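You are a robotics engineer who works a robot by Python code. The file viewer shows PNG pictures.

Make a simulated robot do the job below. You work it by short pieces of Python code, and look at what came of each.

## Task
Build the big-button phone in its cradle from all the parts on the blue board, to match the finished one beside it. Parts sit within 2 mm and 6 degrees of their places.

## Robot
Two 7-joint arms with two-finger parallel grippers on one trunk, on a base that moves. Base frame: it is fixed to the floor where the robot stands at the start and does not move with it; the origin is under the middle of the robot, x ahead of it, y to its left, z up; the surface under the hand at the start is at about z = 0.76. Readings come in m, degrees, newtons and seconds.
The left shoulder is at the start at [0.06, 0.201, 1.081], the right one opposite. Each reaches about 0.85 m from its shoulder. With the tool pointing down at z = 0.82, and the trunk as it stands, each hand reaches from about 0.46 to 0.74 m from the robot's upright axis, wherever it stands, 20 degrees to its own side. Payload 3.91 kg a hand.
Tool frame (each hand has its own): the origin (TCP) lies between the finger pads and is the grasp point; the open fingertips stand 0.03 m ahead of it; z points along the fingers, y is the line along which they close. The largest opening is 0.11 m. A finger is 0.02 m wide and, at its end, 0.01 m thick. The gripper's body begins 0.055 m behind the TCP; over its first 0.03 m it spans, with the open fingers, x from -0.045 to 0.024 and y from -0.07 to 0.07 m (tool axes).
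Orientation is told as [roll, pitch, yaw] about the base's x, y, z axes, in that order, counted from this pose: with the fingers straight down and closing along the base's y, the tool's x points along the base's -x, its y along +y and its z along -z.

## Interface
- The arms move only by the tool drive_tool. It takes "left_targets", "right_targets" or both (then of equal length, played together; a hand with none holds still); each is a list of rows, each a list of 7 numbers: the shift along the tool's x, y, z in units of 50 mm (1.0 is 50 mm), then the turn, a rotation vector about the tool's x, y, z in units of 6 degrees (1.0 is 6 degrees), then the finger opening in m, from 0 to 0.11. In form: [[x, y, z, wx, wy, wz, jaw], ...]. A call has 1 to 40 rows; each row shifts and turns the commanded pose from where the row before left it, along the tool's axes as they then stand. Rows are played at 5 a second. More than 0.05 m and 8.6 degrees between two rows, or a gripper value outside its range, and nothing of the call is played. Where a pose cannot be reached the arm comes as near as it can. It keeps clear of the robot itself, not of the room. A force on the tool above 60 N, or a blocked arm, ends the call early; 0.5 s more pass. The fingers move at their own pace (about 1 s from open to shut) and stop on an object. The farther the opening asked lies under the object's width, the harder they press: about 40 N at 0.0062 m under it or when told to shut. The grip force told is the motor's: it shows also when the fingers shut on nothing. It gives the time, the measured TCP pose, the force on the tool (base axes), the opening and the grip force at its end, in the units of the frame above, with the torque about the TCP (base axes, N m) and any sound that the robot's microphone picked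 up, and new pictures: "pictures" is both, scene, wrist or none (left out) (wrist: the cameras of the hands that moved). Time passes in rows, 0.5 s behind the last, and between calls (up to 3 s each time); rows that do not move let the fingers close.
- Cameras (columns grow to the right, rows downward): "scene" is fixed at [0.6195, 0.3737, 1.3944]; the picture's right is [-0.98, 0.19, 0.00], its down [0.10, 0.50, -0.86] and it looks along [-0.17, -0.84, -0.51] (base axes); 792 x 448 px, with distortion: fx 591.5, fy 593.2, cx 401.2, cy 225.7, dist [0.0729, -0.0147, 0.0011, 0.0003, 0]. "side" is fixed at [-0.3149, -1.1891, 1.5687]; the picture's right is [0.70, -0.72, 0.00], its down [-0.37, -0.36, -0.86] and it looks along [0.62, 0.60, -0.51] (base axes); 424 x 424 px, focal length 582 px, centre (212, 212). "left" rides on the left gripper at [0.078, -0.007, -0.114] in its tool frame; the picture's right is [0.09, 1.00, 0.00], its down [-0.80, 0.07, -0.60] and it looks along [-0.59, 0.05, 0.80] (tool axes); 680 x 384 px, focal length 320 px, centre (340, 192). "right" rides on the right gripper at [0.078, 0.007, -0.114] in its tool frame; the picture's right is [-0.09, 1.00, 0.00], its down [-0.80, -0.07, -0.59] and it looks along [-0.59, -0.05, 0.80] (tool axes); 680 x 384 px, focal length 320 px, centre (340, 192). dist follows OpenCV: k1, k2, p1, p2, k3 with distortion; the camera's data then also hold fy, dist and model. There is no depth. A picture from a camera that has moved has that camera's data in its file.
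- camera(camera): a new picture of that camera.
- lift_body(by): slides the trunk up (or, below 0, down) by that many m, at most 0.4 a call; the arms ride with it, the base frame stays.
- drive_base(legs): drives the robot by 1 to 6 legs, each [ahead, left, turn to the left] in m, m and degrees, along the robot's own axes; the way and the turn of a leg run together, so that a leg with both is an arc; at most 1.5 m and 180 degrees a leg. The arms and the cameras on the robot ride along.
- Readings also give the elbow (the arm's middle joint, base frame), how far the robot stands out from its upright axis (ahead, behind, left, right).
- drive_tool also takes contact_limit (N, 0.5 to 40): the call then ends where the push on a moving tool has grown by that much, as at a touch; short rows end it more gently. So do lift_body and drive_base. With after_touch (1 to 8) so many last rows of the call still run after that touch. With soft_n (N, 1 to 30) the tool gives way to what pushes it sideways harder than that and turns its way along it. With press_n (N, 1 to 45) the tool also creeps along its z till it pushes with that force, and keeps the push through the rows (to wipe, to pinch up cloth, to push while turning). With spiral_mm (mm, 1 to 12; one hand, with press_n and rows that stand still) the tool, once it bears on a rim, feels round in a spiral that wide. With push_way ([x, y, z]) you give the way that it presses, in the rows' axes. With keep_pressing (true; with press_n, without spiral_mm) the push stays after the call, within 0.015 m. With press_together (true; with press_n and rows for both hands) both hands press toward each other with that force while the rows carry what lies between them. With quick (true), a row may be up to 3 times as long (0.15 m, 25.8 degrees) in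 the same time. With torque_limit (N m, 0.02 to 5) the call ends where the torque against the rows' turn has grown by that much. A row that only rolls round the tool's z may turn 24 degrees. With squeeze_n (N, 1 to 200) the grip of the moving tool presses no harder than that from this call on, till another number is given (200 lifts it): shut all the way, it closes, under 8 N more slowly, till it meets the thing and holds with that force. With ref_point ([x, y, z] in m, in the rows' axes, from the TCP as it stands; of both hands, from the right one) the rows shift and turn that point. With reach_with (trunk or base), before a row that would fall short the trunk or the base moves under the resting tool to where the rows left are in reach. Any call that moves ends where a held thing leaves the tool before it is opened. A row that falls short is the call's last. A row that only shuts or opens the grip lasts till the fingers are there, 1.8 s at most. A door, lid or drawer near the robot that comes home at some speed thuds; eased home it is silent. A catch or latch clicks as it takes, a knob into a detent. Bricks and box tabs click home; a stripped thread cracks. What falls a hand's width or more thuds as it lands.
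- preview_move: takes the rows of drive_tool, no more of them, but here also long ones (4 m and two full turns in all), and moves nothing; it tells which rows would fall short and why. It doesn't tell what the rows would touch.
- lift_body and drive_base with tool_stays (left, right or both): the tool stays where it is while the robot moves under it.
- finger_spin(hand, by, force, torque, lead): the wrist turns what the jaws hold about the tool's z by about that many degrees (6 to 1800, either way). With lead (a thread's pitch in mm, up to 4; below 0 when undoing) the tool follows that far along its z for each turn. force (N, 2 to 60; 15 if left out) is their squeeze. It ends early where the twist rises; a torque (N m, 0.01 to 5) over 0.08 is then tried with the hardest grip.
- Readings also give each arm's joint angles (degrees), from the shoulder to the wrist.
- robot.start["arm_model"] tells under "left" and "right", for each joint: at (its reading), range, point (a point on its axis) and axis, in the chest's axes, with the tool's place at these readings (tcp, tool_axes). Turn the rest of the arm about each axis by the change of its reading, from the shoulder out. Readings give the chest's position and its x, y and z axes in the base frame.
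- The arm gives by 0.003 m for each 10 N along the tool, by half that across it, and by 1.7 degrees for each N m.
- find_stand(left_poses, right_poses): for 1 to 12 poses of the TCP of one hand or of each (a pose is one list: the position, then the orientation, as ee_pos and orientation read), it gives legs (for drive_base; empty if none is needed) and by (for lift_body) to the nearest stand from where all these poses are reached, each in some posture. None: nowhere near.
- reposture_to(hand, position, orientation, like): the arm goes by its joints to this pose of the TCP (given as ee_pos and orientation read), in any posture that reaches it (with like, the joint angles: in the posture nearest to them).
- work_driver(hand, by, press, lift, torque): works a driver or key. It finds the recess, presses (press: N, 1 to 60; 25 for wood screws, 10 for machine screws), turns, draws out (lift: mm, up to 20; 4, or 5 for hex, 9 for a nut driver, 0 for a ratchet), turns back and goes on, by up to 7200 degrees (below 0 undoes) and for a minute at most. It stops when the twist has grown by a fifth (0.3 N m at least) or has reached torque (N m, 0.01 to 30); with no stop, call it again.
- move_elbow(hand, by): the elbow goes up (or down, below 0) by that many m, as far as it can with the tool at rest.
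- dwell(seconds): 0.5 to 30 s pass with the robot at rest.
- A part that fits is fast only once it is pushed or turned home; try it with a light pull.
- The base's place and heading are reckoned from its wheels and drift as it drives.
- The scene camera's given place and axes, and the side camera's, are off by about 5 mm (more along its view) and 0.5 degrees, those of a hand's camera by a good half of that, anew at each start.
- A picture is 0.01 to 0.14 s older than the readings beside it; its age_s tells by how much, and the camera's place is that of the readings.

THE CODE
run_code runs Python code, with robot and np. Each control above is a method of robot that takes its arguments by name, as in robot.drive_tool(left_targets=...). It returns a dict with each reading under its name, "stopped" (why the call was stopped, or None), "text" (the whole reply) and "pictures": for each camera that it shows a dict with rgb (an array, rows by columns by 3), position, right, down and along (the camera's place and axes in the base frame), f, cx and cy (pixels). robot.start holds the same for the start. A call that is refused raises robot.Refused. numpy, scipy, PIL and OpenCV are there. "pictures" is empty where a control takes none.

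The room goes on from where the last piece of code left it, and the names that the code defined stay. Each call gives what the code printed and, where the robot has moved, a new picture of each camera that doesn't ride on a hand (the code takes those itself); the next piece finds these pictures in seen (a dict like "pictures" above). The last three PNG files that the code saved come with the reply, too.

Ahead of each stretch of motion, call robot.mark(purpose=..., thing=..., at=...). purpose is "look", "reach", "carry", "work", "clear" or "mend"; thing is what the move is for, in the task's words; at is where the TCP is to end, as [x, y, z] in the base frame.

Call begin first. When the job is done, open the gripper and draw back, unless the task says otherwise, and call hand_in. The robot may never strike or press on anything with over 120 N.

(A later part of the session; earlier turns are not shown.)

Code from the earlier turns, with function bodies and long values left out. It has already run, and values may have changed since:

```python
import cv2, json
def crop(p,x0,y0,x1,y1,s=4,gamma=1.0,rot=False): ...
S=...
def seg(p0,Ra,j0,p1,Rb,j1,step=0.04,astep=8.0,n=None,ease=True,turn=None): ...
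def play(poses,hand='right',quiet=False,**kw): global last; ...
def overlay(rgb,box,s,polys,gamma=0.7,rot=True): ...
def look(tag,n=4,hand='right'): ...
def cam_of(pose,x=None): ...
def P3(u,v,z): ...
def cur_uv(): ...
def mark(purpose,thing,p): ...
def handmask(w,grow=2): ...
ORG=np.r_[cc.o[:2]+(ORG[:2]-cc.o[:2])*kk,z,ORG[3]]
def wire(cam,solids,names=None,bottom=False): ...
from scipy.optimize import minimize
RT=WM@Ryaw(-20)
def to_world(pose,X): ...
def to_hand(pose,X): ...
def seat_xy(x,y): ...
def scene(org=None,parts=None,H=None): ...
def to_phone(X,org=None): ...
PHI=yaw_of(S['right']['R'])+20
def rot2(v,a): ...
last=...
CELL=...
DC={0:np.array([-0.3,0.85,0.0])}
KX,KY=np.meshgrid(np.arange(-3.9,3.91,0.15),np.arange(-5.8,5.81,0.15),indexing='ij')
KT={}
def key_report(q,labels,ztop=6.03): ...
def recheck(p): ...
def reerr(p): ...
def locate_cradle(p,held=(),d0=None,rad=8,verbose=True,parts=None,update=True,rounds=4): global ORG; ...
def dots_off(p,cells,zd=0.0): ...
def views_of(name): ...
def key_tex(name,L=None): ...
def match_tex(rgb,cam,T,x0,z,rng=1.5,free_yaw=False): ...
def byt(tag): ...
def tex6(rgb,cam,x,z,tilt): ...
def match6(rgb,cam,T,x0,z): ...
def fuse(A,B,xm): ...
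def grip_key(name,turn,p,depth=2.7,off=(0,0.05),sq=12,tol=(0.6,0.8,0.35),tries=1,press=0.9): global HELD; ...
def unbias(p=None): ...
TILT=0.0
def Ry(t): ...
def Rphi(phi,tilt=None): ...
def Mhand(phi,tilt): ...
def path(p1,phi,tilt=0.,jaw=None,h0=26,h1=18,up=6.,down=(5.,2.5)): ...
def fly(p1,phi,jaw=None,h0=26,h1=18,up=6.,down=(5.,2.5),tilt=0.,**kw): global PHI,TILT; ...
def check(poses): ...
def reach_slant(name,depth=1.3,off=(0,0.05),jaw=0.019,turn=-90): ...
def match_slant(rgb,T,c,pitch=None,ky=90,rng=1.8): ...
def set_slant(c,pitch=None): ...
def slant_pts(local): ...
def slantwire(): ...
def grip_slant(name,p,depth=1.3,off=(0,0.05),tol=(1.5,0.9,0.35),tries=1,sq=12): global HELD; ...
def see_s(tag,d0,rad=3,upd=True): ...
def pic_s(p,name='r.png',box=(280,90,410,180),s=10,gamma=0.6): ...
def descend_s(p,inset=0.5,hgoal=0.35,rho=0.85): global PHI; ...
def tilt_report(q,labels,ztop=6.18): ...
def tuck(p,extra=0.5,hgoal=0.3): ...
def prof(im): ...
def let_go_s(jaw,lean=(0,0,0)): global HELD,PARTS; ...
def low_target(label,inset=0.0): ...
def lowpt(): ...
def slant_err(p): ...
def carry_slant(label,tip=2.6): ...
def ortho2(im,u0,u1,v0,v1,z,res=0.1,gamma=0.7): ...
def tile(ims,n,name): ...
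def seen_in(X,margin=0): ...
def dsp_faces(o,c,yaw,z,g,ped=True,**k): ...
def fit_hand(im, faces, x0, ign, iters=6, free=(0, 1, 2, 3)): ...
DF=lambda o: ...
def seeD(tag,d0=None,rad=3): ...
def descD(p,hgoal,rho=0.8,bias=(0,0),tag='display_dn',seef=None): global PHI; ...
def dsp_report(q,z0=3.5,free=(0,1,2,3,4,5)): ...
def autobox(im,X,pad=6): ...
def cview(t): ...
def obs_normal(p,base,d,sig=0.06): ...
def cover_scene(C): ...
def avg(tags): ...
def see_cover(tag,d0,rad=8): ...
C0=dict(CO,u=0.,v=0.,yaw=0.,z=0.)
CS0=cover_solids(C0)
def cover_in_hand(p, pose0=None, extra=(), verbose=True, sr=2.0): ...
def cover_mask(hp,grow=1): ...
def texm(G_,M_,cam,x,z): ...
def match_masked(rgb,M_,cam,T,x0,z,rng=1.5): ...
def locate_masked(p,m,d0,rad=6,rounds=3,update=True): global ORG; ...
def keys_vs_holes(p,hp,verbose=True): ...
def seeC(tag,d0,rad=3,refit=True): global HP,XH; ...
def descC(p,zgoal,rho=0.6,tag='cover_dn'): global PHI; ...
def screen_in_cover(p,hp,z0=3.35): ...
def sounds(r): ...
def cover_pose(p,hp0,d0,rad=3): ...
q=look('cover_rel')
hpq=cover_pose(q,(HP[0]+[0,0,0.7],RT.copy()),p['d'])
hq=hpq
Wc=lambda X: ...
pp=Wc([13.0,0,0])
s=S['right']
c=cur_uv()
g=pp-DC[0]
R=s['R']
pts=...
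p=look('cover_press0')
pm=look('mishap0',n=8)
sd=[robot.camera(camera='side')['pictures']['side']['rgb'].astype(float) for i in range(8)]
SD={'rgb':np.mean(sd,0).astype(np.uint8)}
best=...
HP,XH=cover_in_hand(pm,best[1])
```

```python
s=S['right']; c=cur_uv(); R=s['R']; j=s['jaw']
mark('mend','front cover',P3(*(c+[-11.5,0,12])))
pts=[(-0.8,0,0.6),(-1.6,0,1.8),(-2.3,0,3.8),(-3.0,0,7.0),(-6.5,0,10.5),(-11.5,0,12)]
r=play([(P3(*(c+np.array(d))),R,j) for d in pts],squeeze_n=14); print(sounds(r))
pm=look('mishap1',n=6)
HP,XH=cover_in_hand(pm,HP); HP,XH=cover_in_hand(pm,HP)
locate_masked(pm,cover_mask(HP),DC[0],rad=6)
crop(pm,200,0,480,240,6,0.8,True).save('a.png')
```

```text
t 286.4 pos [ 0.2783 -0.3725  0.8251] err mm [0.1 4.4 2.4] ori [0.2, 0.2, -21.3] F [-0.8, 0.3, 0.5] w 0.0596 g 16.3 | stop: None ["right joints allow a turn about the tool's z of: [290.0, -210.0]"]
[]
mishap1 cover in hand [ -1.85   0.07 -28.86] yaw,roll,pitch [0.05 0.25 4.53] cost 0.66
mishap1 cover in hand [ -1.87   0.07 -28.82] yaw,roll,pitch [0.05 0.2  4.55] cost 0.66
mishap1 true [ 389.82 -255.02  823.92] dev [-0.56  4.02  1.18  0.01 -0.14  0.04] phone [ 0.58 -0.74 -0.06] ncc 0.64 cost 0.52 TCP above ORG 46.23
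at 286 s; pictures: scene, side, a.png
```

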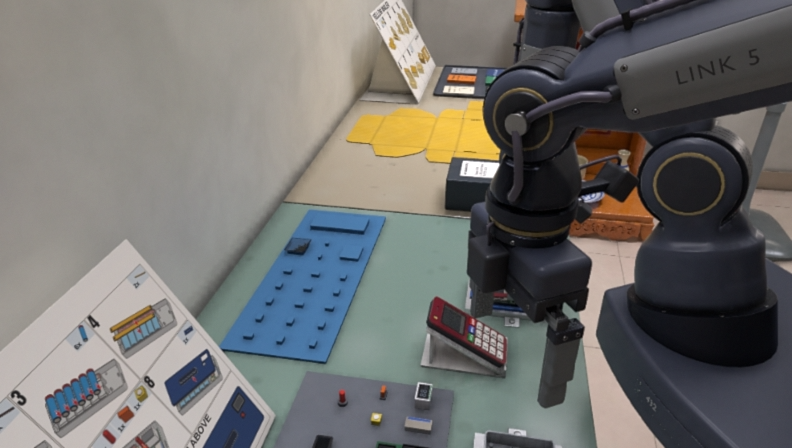

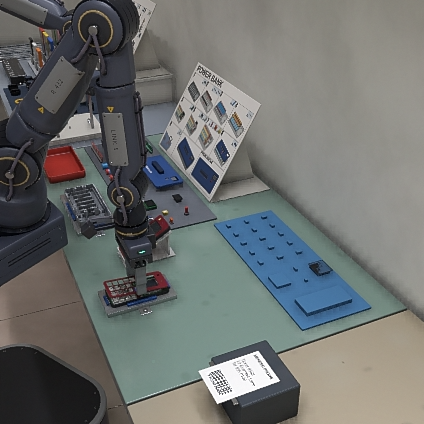

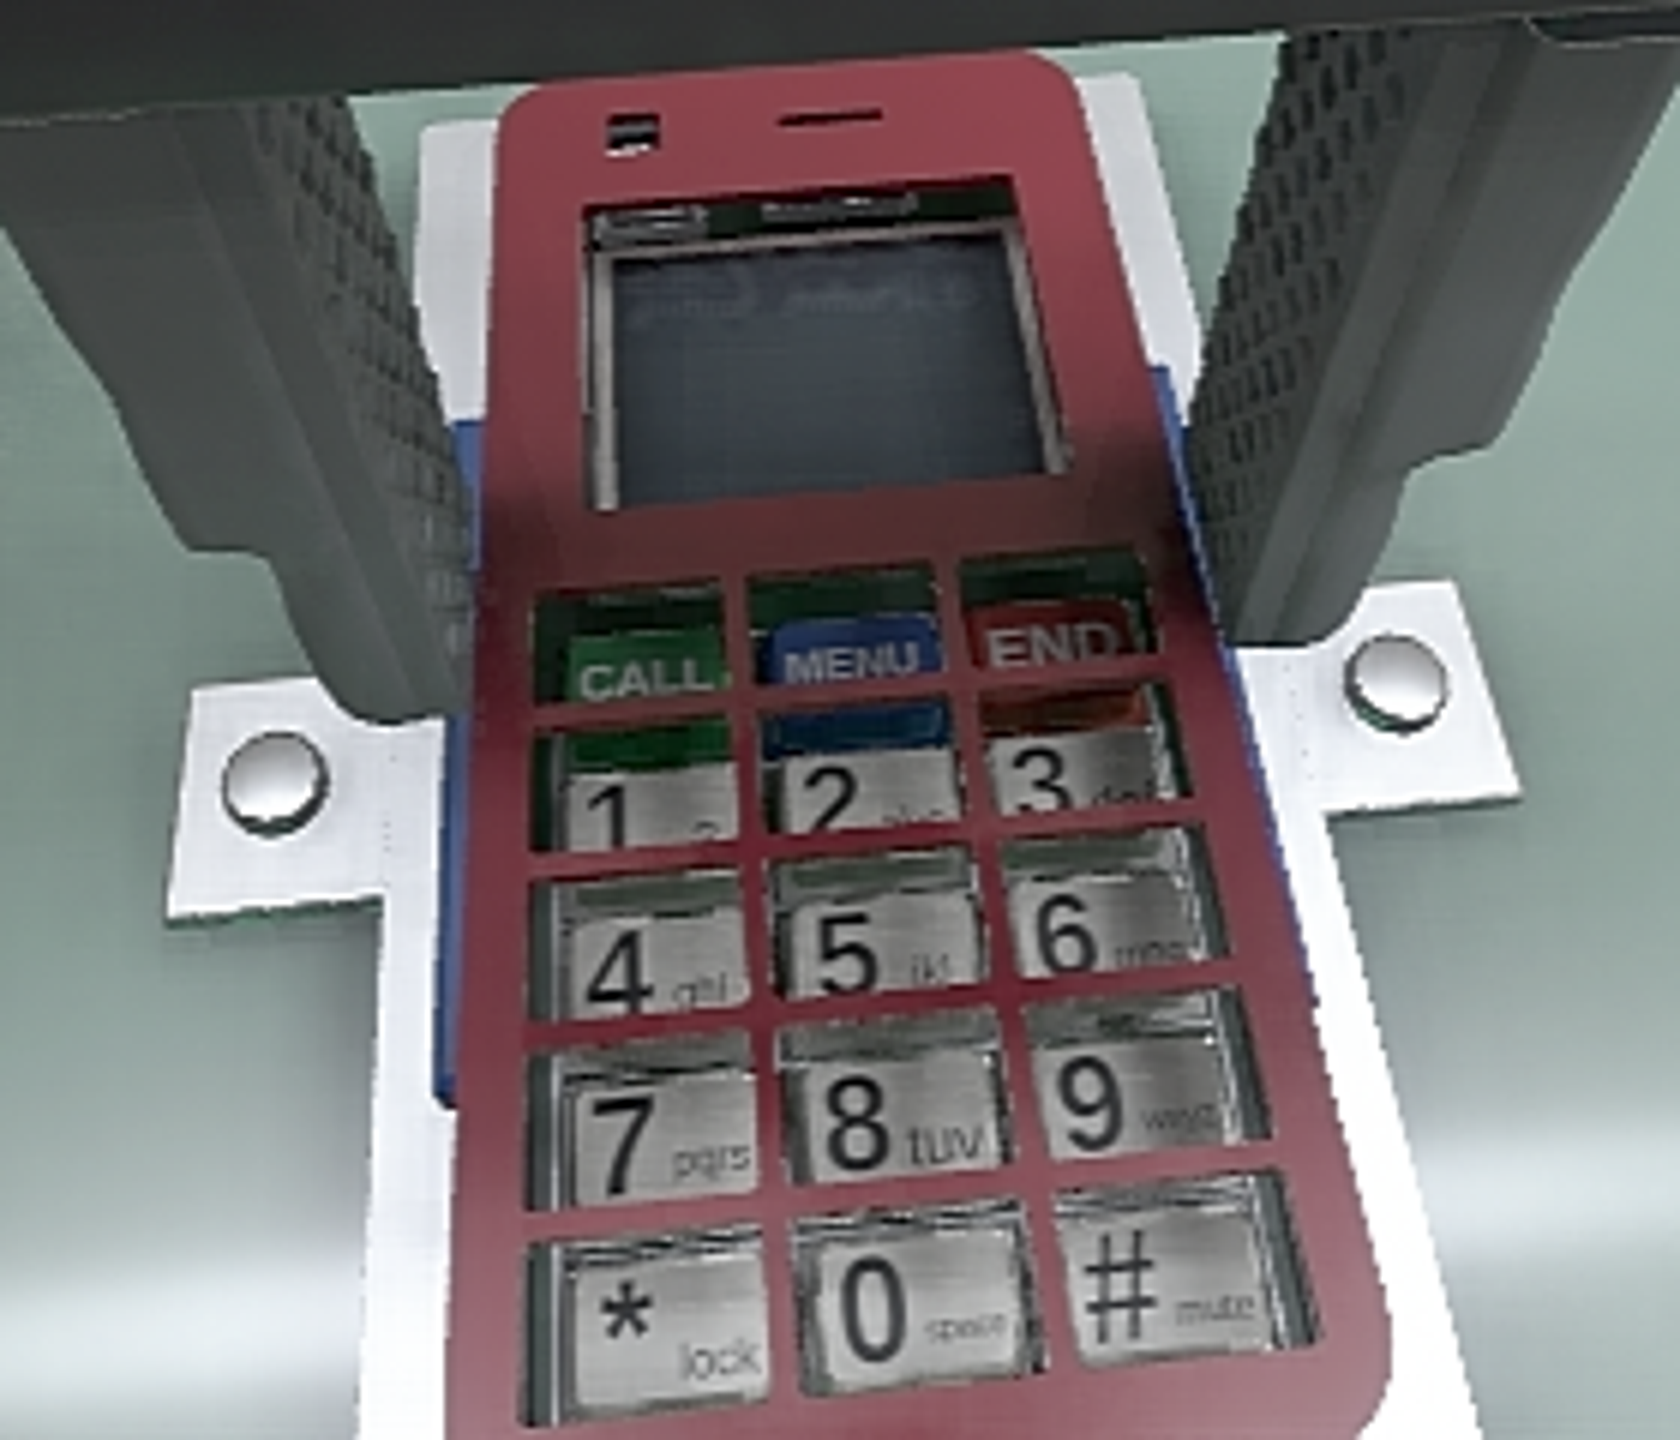

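```python
def keys_in_phone(p,hp,grow=1):
    cam=cam_of(p['pose']); M_=cover_mask(hp,grow)*handmask(p['w']); org=p['org']; out={}
    for k,c in CELL.items():
        w=place(np.array([c]),org[:2],org[3])[0]
        x,cc=match_masked(p['rgb'],M_,cam,KT[k],np.r_[w,org[3]],org[2]+6.03,rng=1.8); out[k]=np.r_[to_phone(x,org)-c,cc]
    ks=list(out)
    for i in range(5): print('   ',' | '.join('%4s %5.2f %5.2f c%.2f'%(k,*out[k]) for k in ks[3*i:3*i+3]))
    return out
ko=keys_in_phone(pm,HP)
screen_in_cover(pm,HP)
m0=byt('mishap0'); locate_masked(m0,cover_mask(m0['hp']),[-0.6,2.9,3.9],rad=3,update=False)
a=overlay(m0['rgb'],(300,185,395,215),18,wire(cam_of(m0['pose']),[s for s in scene(m0['org']) if s['name'] in('spk','led','dsp','gr','ye')]),0.7)
b=crop(byt('display_rel'),300,175,395,205,18,0.7,True); tile([a,b],1,'b.png')
crop(pm,245,0,400,80,12,0.7,True).save('a.png')
```

```text
CALL  0.28  0.47 c0.91 | MENU  0.09  0.25 c0.80 |  END -0.11  0.09 c0.92
       1 -0.09  0.43 c0.98 |    2  0.16  0.15 c0.98 |    3  0.09  0.04 c0.98
       4  0.17  0.46 c0.97 |    5  0.04 -0.11 c0.96 |    6 -0.07  0.11 c0.97
       7  0.40  0.25 c0.95 |    8  0.09  0.35 c0.97 |    9 -0.07  0.31 c0.97
       *  0.23  0.46 c0.96 |    0  0.27  0.26 c0.94 |    #  0.08  0.18 c0.92
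mishap1 display centre in cover frame [ 30.51  -1.05 -11.64] expected 27.88 0.18 | in phone [-0.05  0.09] yaw 0.23
mishap0 true [ 401.11 -256.12  814.78] dev [-0.77  2.92  4.05  0.07 -0.29  0.07] phone [ 0.57 -0.72 -0.12] ncc 0.73 cost 0.56 TCP above ORG 37.10
at 286 s; pictures: b.png, a.png
```

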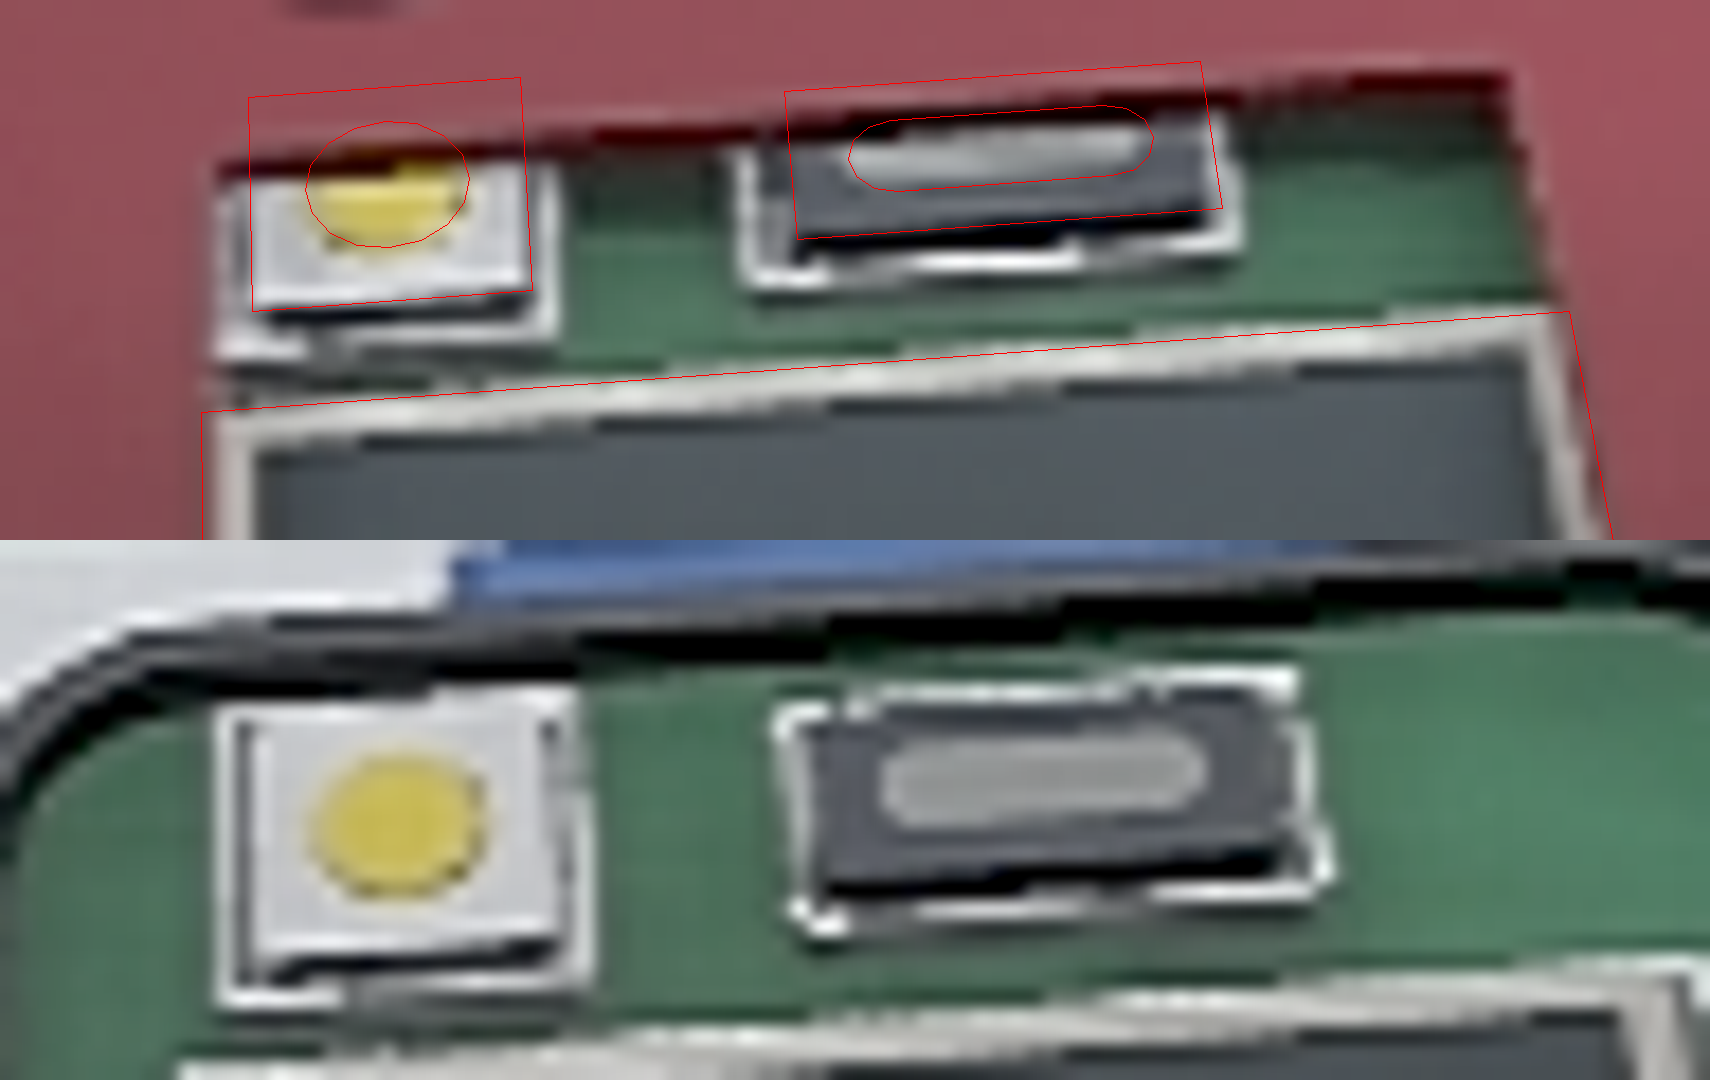

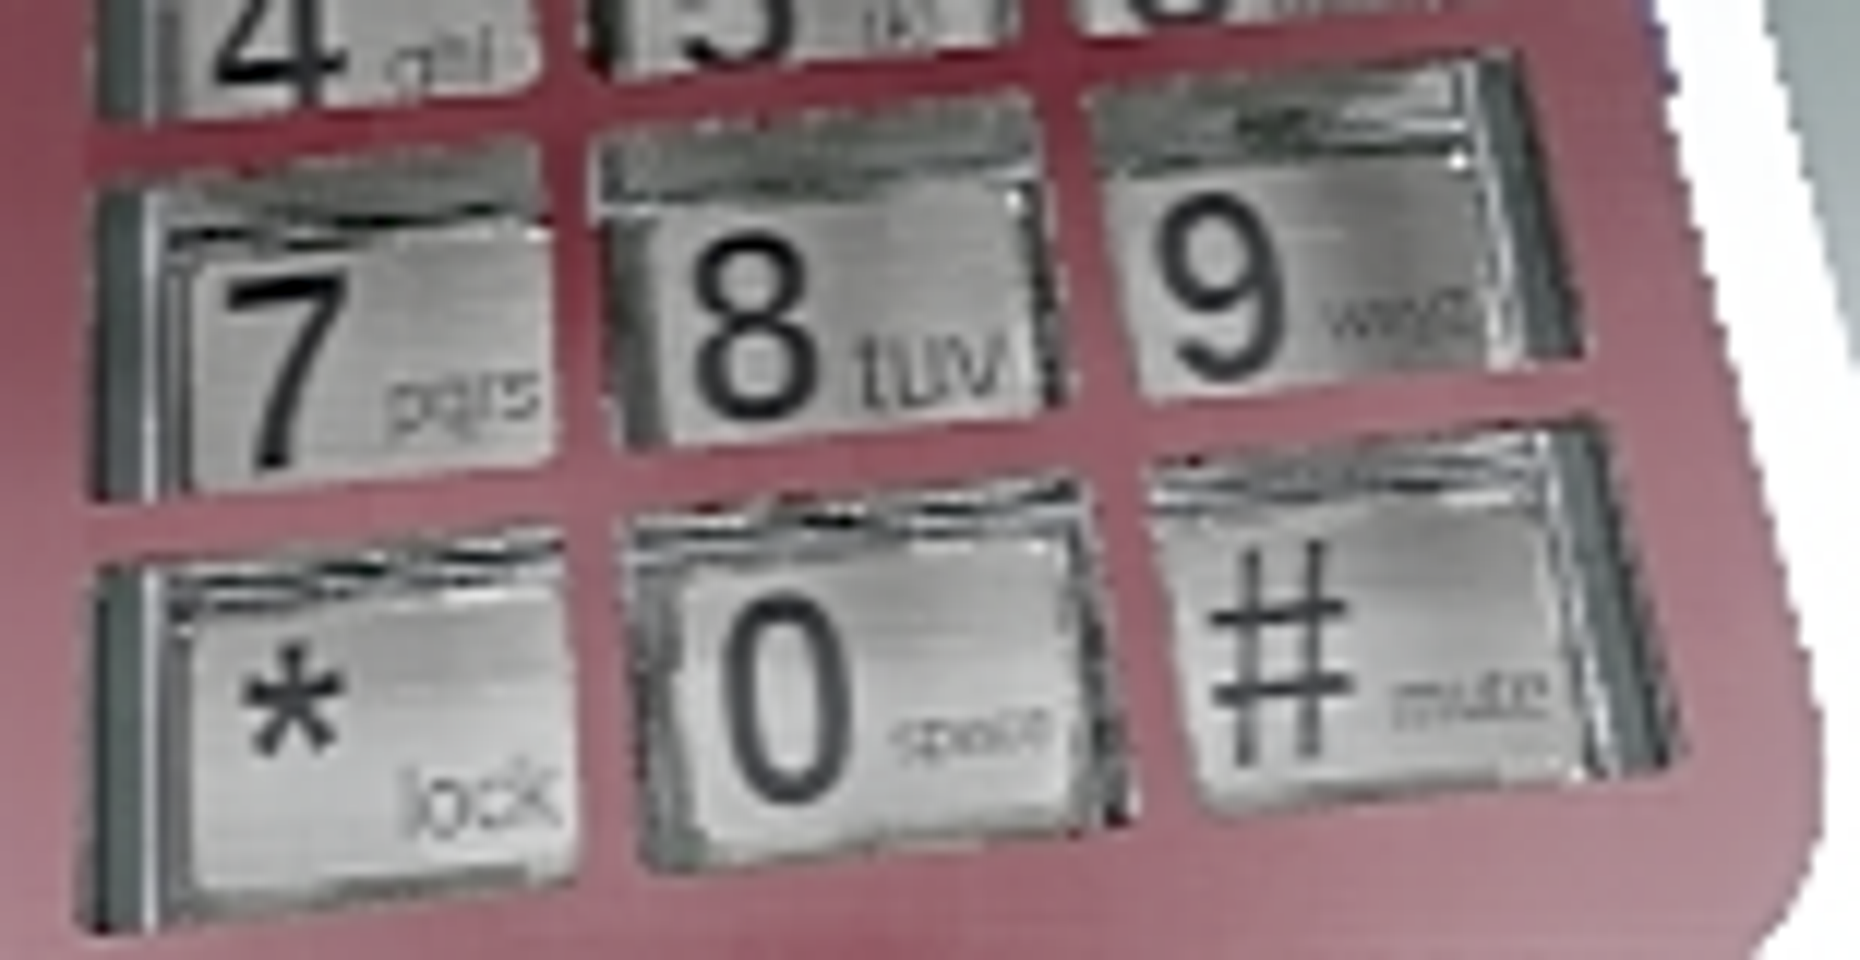

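```python
tilt_report(pm,['*','0','#','7','8','9'])
print('before'); tilt_report(byt('cover_dn'),['*','0','#','7','8','9']); tilt_report(byt('cover_rel'),['*','0','#','7','8','9'])
```

```text
   key * off [0.2  0.43] tilt about u,v [-0.01 -9.75] ncc 0.96 0.959
   key 0 off [0.21 0.28] tilt about u,v [ 4.51 -8.34] ncc 0.941 0.94
   key # off [0.08 0.19] tilt about u,v [-4.76 -5.65] ncc 0.919 0.917
   key 7 off [0.35 0.28] tilt about u,v [-3.84 -6.19] ncc 0.964 0.96
   key 8 off [0.08 0.35] tilt about u,v [-0.01 -0.01] ncc 0.981 0.981
   key 9 off [-0.08  0.34] tilt about u,v [ 0.5  -0.57] ncc 0.968 0.968
before
   key * off [0.48 0.14] tilt about u,v [ 0.99 -9.82] ncc 0.974 0.973
   key 0 off [ 0.25 -0.12] tilt about u,v [ 4.46 -7.44] ncc 0.965 0.963
   key # off [0.55 0.06] tilt about u,v [-0.12 -3.71] ncc 0.936 0.935
   key 7 off [ 0.45 -0.16] tilt about u,v [-3.06 -3.14] ncc 0.967 0.965
   key 8 off [ 0.1  -0.02] tilt about u,v [ 0.85 -0.87] ncc 0.981 0.981
   key 9 off [ 0.14 -0.04] tilt about u,v [ 0.19 -1.83] ncc 0.991 0.99
   key * off [-0.21  0.95] tilt about u,v [ 0.14 -3.83] ncc 0.973 0.972
   key 0 off [-0.44  0.72] tilt about u,v [ 1.04 -7.9 ] ncc 0.967 0.965
   key # off [-0.31  0.7 ] tilt about u,v [-1.91 -3.95] ncc 0.926 0.925
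   key 7 off [0.09 0.8 ] tilt about u,v [-3.51 -5.14] ncc 0.967 0.963
   key 8 off [-0.43  0.88] tilt about u,v [ 0.16 -1.12] ncc 0.989 0.988
   key 9 off [-0.45  0.86] tilt about u,v [ 0.9  -0.82] ncc 0.987 0.986
at 286 s; pictures: none, as the robot has not moved
```

```python
def texa(rgb,cam,x,z,sx=1,sy=1,n=None):
    P=place(np.c_[KX.ravel()*sx*0.9,KY.ravel()*sy*0.95],x[:2],x[2]); uv=cam.proj(np.c_[P,np.full(len(P),z)]).reshape(*KX.shape,2).astype(np.float32)
    g=np.log(cv2.remap(rgb.astype(np.float32).mean(-1),uv[...,0]-0.5,uv[...,1]-0.5,cv2.INTER_CUBIC).clip(3,255)+10)
    g=cv2.GaussianBlur(g,(0,0),2.0)-cv2.GaussianBlur(g,(0,0),9); g-=g.mean(); return g/np.sqrt((g*g).sum())
def kpos(p,k):
    org=p['org']; c=place(np.array([CELL[k]]),org[:2],org[3])[0]; return match_tex(p['rgb'],cam_of(p['pose']),KT[k],np.r_[c,org[3]],org[2]+6.03,rng=1.2)[0]
def scale_vs(p,refs,k):
    z=ORG[2]+6.76; T=sum(texa(r_['rgb'],cam_of(r_['pose']),kpos(r_,k),z) for r_ in refs); T/=np.sqrt((T*T).sum()); x=kpos(p,k)
    f=lambda v:-(texa(p['rgb'],cam_of(p['pose']),[x[0]+v[0],x[1]+v[1],x[2]+v[2]*8],z,1+v[3]/5,1+v[4]/5)*T).sum()
    o=minimize(f,np.zeros(5),method='Nelder-Mead',options=dict(xatol=0.002,fatol=1e-7,initial_simplex=np.vstack([np.zeros(5),0.1*np.eye(5)])))
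    return round(o.x[3]*20,1),round(o.x[4]*20,1),round(-o.fun,3)
refs=[byt(t) for t in ('cover_dn','cover_dn2','cover_dn3')]
for t in ('mishap1','cover_rel','cover_hov'):
    print(t,{k:tuple(float(a) for a in scale_vs(byt(t),refs,k)) for k in ['*','0','#','7','8','9']})
```

```text
mishap1 {'*': (0.5, 0.2, 0.977), '0': (-0.3, 0.3, 0.99), '#': (0.8, 0.2, 0.979), '7': (1.1, -0.1, 0.991), '8': (-0.3, 0.1, 0.991), '9': (0.3, 0.1, 0.989)}
cover_rel {'*': (0.4, -0.5, 0.992), '0': (0.3, 0.3, 0.997), '#': (0.3, -0.0, 0.993), '7': (0.5, -0.2, 0.99), '8': (0.0, 0.5, 0.988), '9': (-0.4, 0.5, 0.993)}
cover_hov {'*': (-0.2, 0.4, 0.984), '0': (-0.1, 1.1, 0.993), '#': (0.7, 0.4, 0.993), '7': (0.9, 0.9, 0.991), '8': (-0.2, 0.1, 0.995), '9': (-0.4, 0.1, 0.996)}
at 286 s; pictures: none, as the robot has not moved
```

```python
s_=keys_vs_holes(pm,HP,verbose=False)
def goto_cover(xy,z,phi,tilt,dc,n=4):
    global PHI,TILT
    k5=to_hand(HP,[C0['kx'],0,0]); t=np.r_[seat_xy(*xy),ORG[2]+z]-Mhand(phi,tilt)@k5-dc; s=S['right']
    poses=seg(s['p'],s['R'],s['jaw'],P3(*t),Rphi(phi,tilt),s['jaw'],n=n,ease=True); PHI,TILT=phi,tilt; return poses,t
DC[0]=np.array([-0.3,3.3,1.9])
poses,t=goto_cover((-4.2,0.25),11.3,PHI+s_[2],-4.0,DC[0]); print(cur_uv(),t,PHI)
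mark('mend','front cover',P3(*(t+DC[0])))
r=play(poses)
p=look('mishap2',n=8); HP,XH=cover_in_hand(p,HP); locate_masked(p,cover_mask(HP),DC[0],rad=5)
keys_in_phone(p,HP)
crop(p,245,0,400,80,12,0.7,True).save('a.png')
```

```text
keypad relative to holes: shift [ 2.6  -0.88] yaw -0.19 range u 2.35 2.91 v -1.24 -0.64 key tops above underside -13.52 -9.41
[ 390.38249699 -259.04178637  822.73437253] [ 385.39061963 -259.08698175  815.69123945] -1.3132469708063548
t 287.6 pos [ 0.2751 -0.3711  0.8191] err mm [1.6 4.2 3.4] ori [-0.1, -4.0, -21.4] F [-0.3, -0.1, -0.6] w 0.0596 g 16.5 | stop: None ["right joints allow a turn about the tool's z of: [300.0, -220.0]"]
mishap2 cover in hand [ -1.92   0.05 -28.77] yaw,roll,pitch [0.05 0.2  4.62] cost 0.69
mishap2 true [ 385.89 -254.98  817.78] dev [ 0.5   4.11  2.09 -0.09 -0.23  0.14] phone [ 0.67 -0.88  0.03] ncc 0.72 cost 0.50 TCP above ORG 40.09
    CALL  0.33  0.60 c0.94 | MENU  0.11  0.33 c0.90 |  END -0.10  0.22 c0.91
       1 -0.12  0.58 c0.97 |    2  0.12  0.32 c0.97 |    3  0.05  0.17 c0.97
       4  0.15  0.66 c0.97 |    5  0.04  0.08 c0.95 |    6 -0.12  0.29 c0.96
       7  0.36  0.48 c0.97 |    8  0.10  0.56 c0.97 |    9 -0.10  0.50 c0.97
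       *  0.26  0.71 c0.92 |    0  0.26  0.50 c0.96 |    #  0.04  0.41 c0.88
at 288 s; pictures: scene, side, a.png
```

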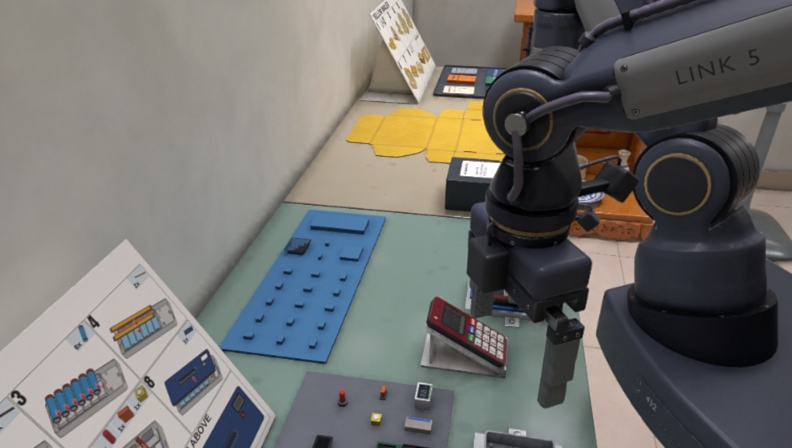

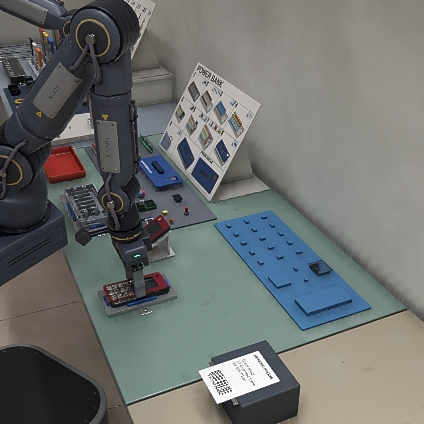

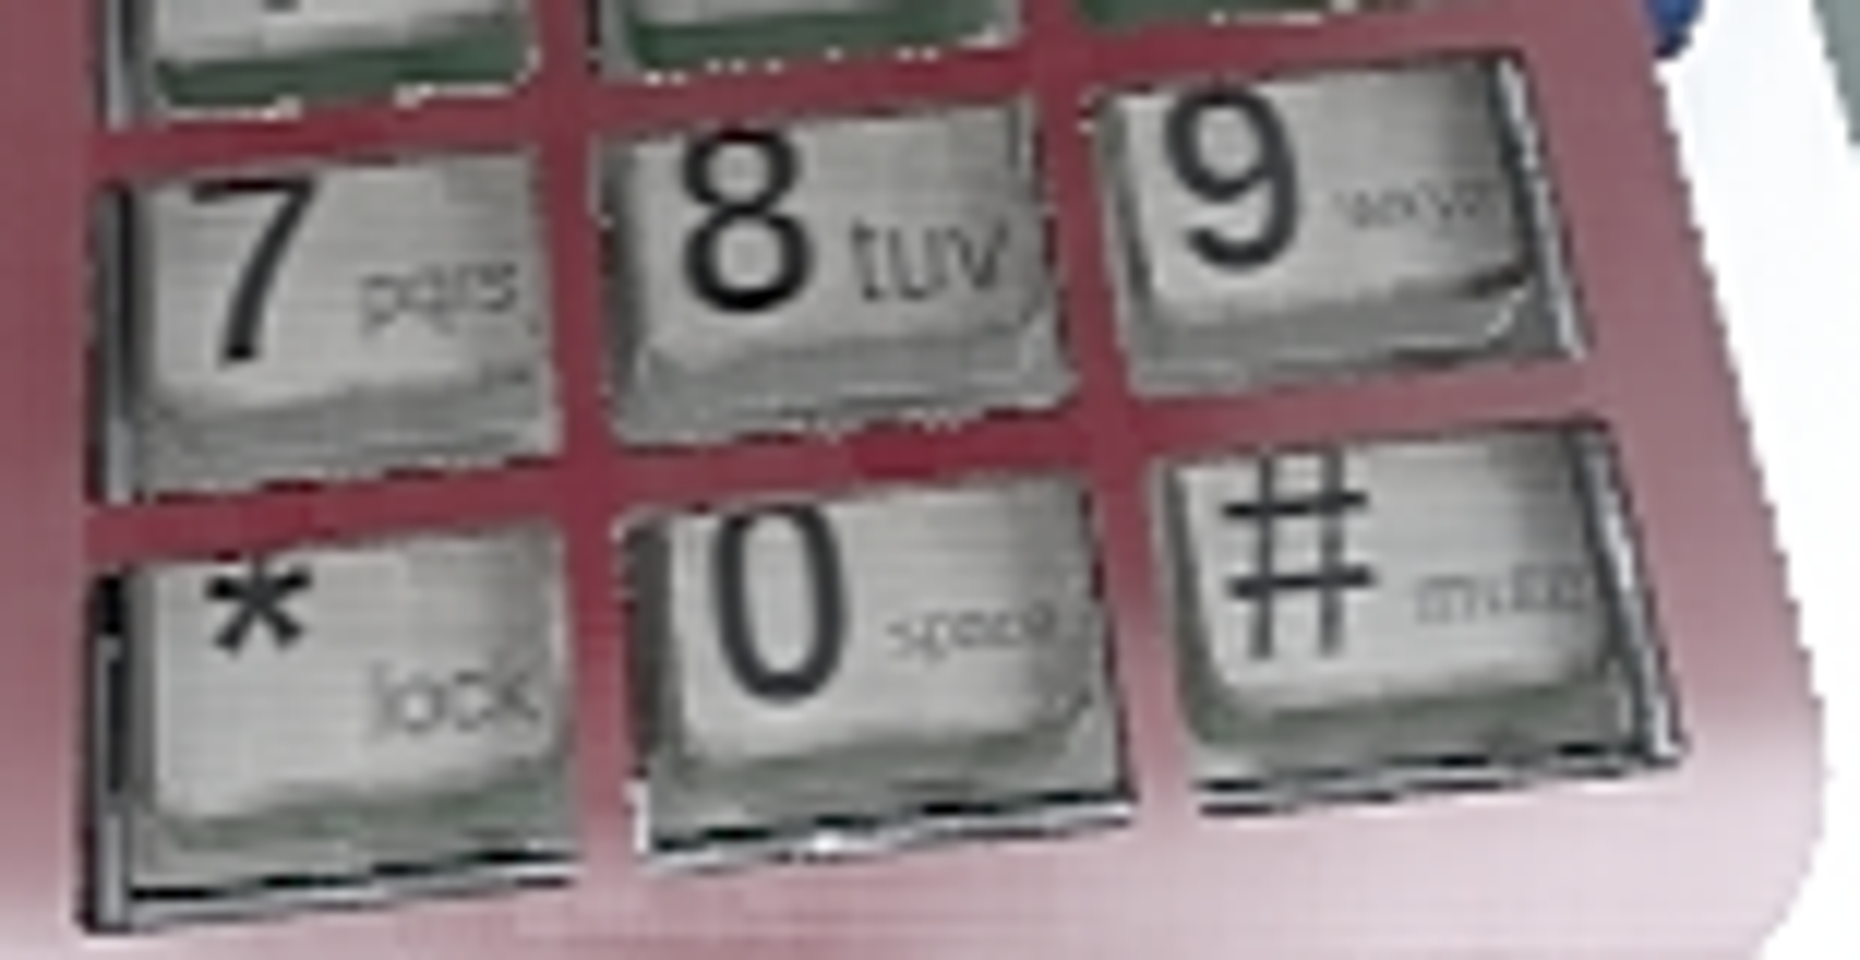

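```python
s_=keys_vs_holes(p,HP); zc=p['kh']['5'][2]
k=0.5*(p['d'][:3]-DC[0]); dphi=s_[2] if abs(s_[2])>0.15 else 0
lat=rot2([s_[0],s_[1]+29*np.radians(dphi)],PHI)+k[:2]; dz=-(0.7-zc)+k[2]; PHI+=dphi; c=cur_uv(); s=S['right']; R=Rphi(PHI); print(lat,dz,dphi)
mark('carry','front cover',P3(*(c+np.r_[lat,dz-2.2]+DC[0])))
pts=[np.r_[0.6*lat,-0.3],np.r_[0.97*lat,-1.0],np.r_[lat,-2.0],np.r_[lat,(dz-2)/2],np.r_[lat,dz]]
r=play([(P3(*(c+d)),R,s['jaw']) for d in pts])
p=seeC('cover_dn4',p['d']); print(np.round(last['right_torque'],3),sounds(r))
hp2,x2=cover_in_hand(p,HP)
crop(p,200,0,480,240,6,0.8,True).save('a.png')
```

```text
CALL  3.87 -0.34 z-3.14 c0.94 | MENU  3.71 -0.62 z-3.19 c0.90 |  END  3.55 -0.75 z-3.24 c0.91
       1  3.39 -0.39 z-3.25 c0.97 |    2  3.69 -0.67 z-3.30 c0.97 |    3  3.68 -0.83 z-3.34 c0.97
       4  3.64 -0.35 z-3.35 c0.97 |    5  3.59 -0.94 z-3.40 c0.95 |    6  3.48 -0.75 z-3.45 c0.96
       7  3.83 -0.57 z-3.46 c0.97 |    8  3.61 -0.50 z-3.50 c0.97 |    9  3.47 -0.58 z-3.55 c0.97
       *  3.69 -0.37 z-3.56 c0.92 |    0  3.75 -0.60 z-3.61 c0.96 |    #  3.58 -0.71 z-3.66 c0.88
   keypad relative to holes: shift [ 3.64 -0.6 ] yaw -0.11 range u 3.39 3.87 v -0.94 -0.34 key tops above underside -3.66 -3.14
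[ 4.01965496 -0.27689103] -4.0080828084310705 0
t 288.7 pos [ 0.2761 -0.3742  0.8151] err mm [-1.1  2.7  3.4] ori [0.0, -4.0, -21.4] F [-0.4, 0.6, 0.6] w 0.0595 g 16.3 | stop: None ["right joints allow a turn about the tool's z of: [300.0, -220.0]"]
cover_dn4 true [ 388.78 -256.4   814.02] dev [-0.63  2.96  2.34 -0.05 -0.18  0.09] phone [ 0.7  -0.5  -0.31] ncc 0.61 cost 0.66 TCP above ORG 36.33
    CALL  0.42  0.64 z 0.56 c0.96 | MENU  0.67  0.64 z 0.55 c0.95 |  END  0.45  0.54 z 0.53 c0.93
       1  0.41  0.77 z 0.47 c0.98 |    2  0.64  0.64 z 0.46 c0.97 |    3  0.59  0.48 z 0.44 c0.98
       4  0.56  0.94 z 0.38 c0.98 |    5  0.47  0.38 z 0.36 c0.96 |    6  0.40  0.55 z 0.34 c0.98
       7  0.78  0.73 z 0.30 c0.97 |    8  0.52  0.81 z 0.27 c0.98 |    9  0.38  0.74 z 0.25 c0.98
       *  0.59  0.91 z 0.20 c0.97 |    0  0.65  0.70 z 0.18 c0.96 |    #  0.47  0.62 z 0.16 c0.92
   keypad relative to holes: shift [0.53 0.67] yaw -0.17 range u 0.38 0.78 v 0.38 0.94 key tops above underside 0.16 0.56
[ 0.02  0.   -0.03] []
cover_dn4 cover in hand [ -1.92   0.1  -28.76] yaw,roll,pitch [ 0.05 -0.04  4.86] cost 0.81
at 289 s; pictures: scene, side, a.png
```

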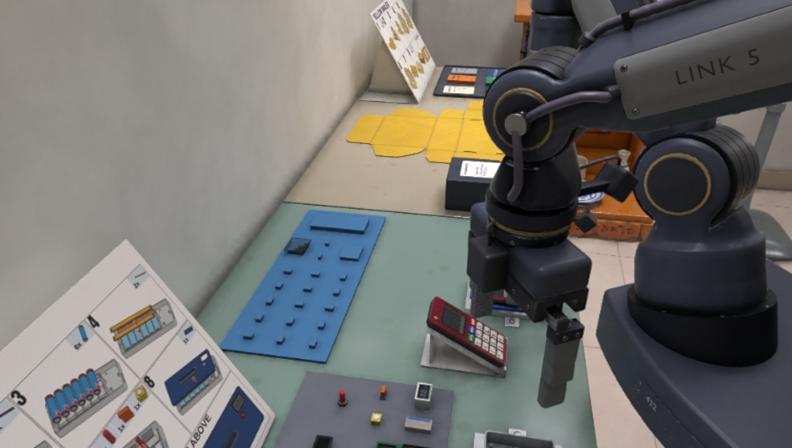

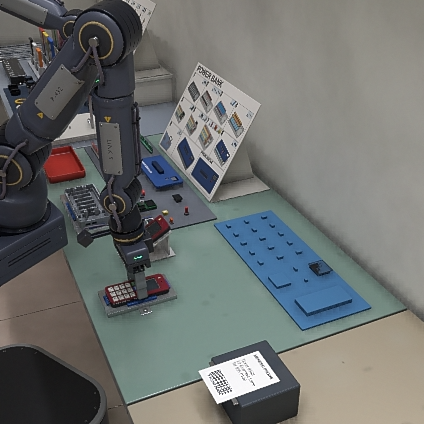

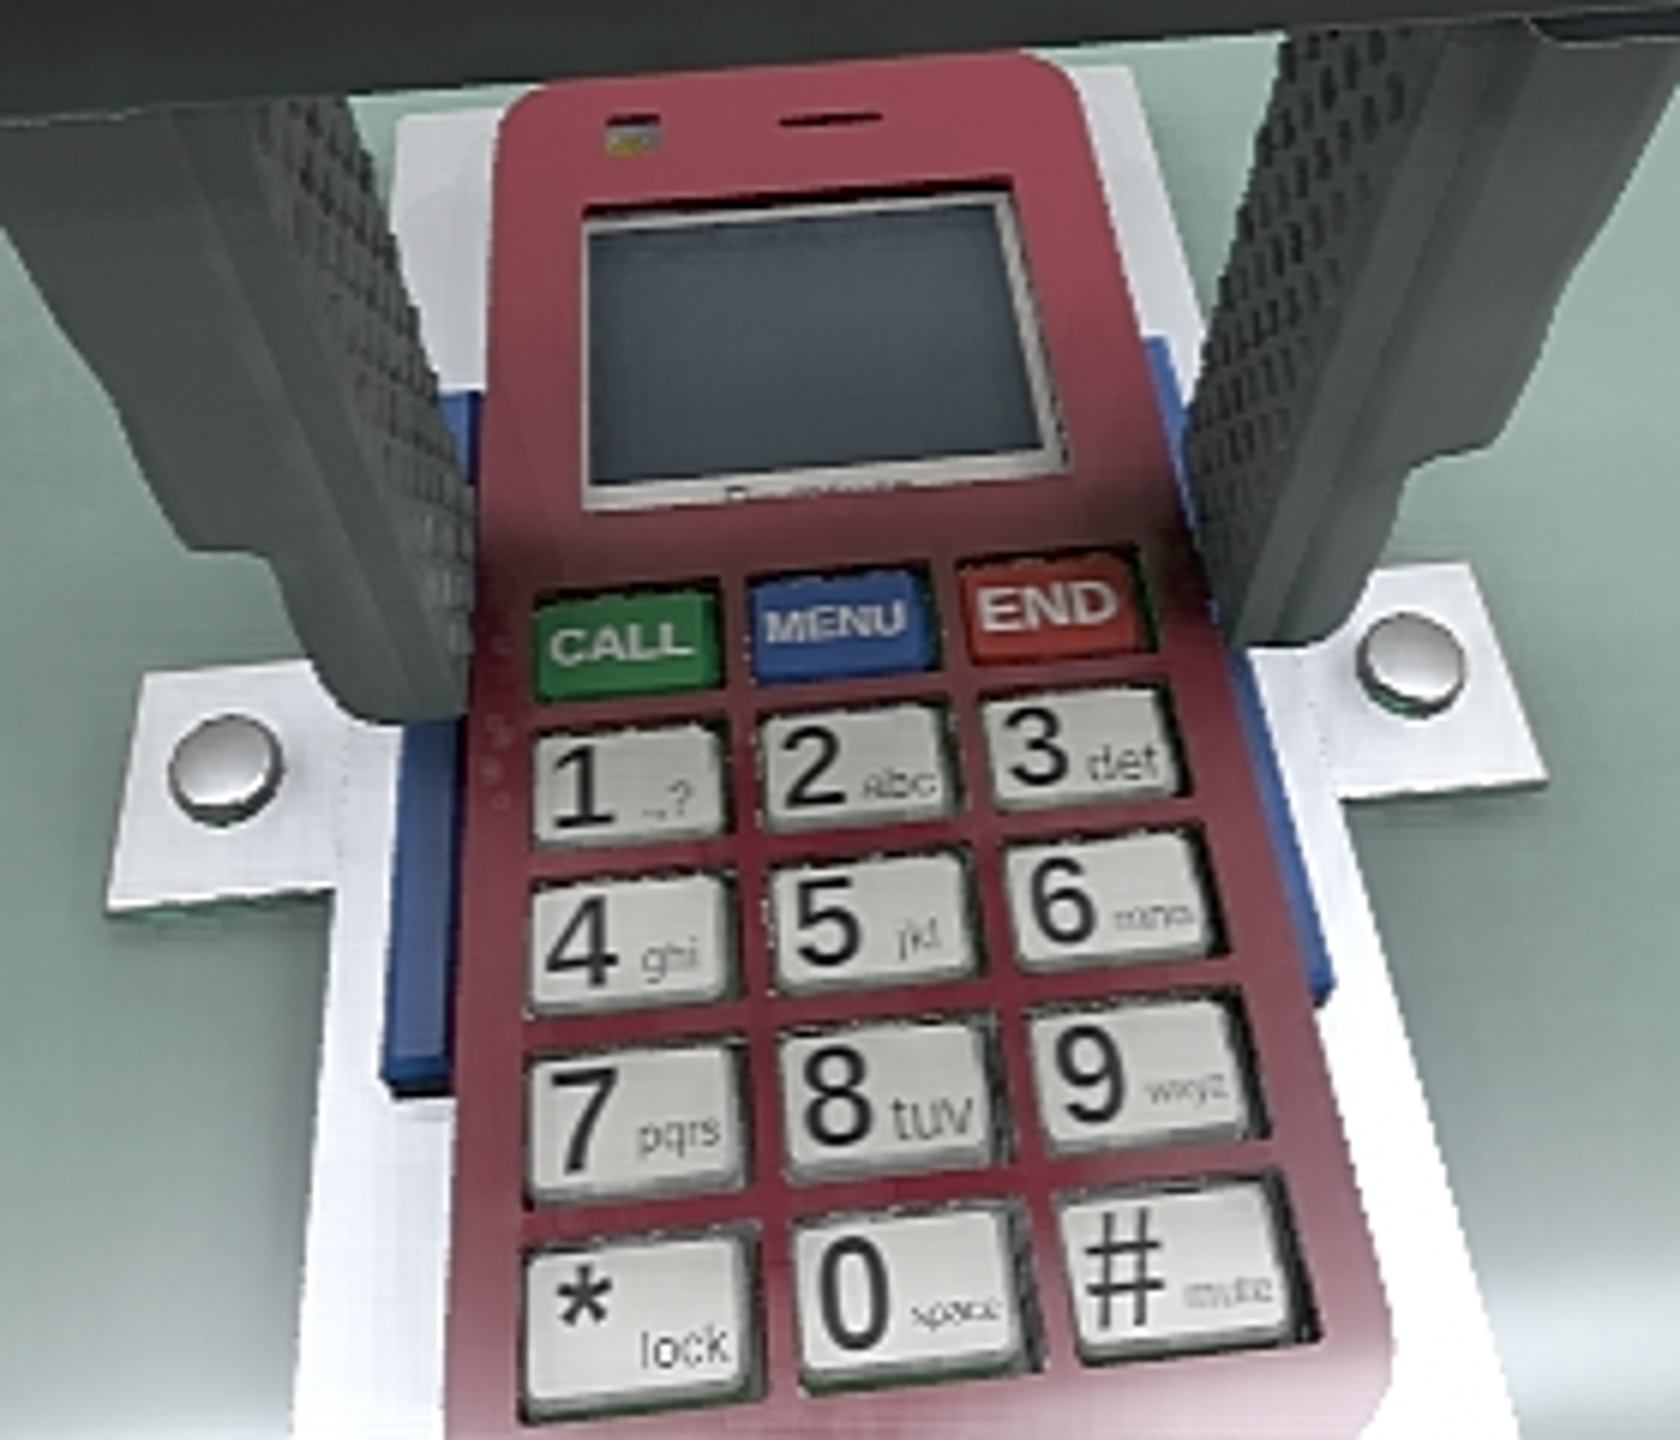

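```python
s=S['right']; c=cur_uv(); D=np.array([0.35,0.45,0.0])
r=play([(P3(*(c+D+[0,0,z])),s['R'],s['jaw']) for z in (0.0,-0.4,-1.2)])
p=seeC('cover_dn5',p['d']); print(np.round(last['right_torque'],3),sounds(r))
hp2,x2=cover_in_hand(p,HP)
crop(p,200,0,480,240,6,0.8,True).save('a.png')
```

```text
t 289.5 pos [ 0.2784 -0.3718  0.8142] err mm [0.7 4.8 3.7] ori [-0.1, -4.0, -21.5] F [0.6, 0.2, -0.5] w 0.0595 g 16.6 | stop: None ["right joints allow a turn about the tool's z of: [300.0, -220.0]"]
cover_dn5 true [ 389.81 -254.89  813.08] dev [ 0.05  4.02  2.6  -0.08 -0.11  0.06] phone [ 0.53 -0.73  0.1 ] ncc 0.71 cost 0.54 TCP above ORG 35.40
    CALL -0.44 -0.57 z 1.50 c0.96 | MENU -0.10 -0.57 z 1.47 c0.93 |  END -0.31 -0.57 z 1.43 c0.93
       1 -0.31 -0.56 z 1.36 c0.97 |    2 -0.07 -0.42 z 1.32 c0.98 |    3 -0.09 -0.59 z 1.29 c0.98
       4 -0.17 -0.49 z 1.22 c0.97 |    5 -0.16 -0.67 z 1.18 c0.97 |    6 -0.29 -0.60 z 1.14 c0.99
       7 -0.00 -0.53 z 1.08 c0.97 |    8 -0.18 -0.57 z 1.04 c0.98 |    9 -0.29 -0.45 z 1.00 c0.99
       * -0.11 -0.39 z 0.93 c0.96 |    0 -0.04 -0.65 z 0.90 c0.96 |    # -0.17 -0.57 z 0.86 c0.92
   keypad relative to holes: shift [-0.18 -0.55] yaw -0.04 range u -0.44 -0.0 v -0.67 -0.39 key tops above underside 0.86 1.5
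[-0.05  0.   -0.02] []
cover_dn5 cover in hand [ -1.99   0.03 -28.83] yaw,roll,pitch [-0.04  0.22  4.51] cost 0.90
at 290 s; pictures: scene, side, a.png
```

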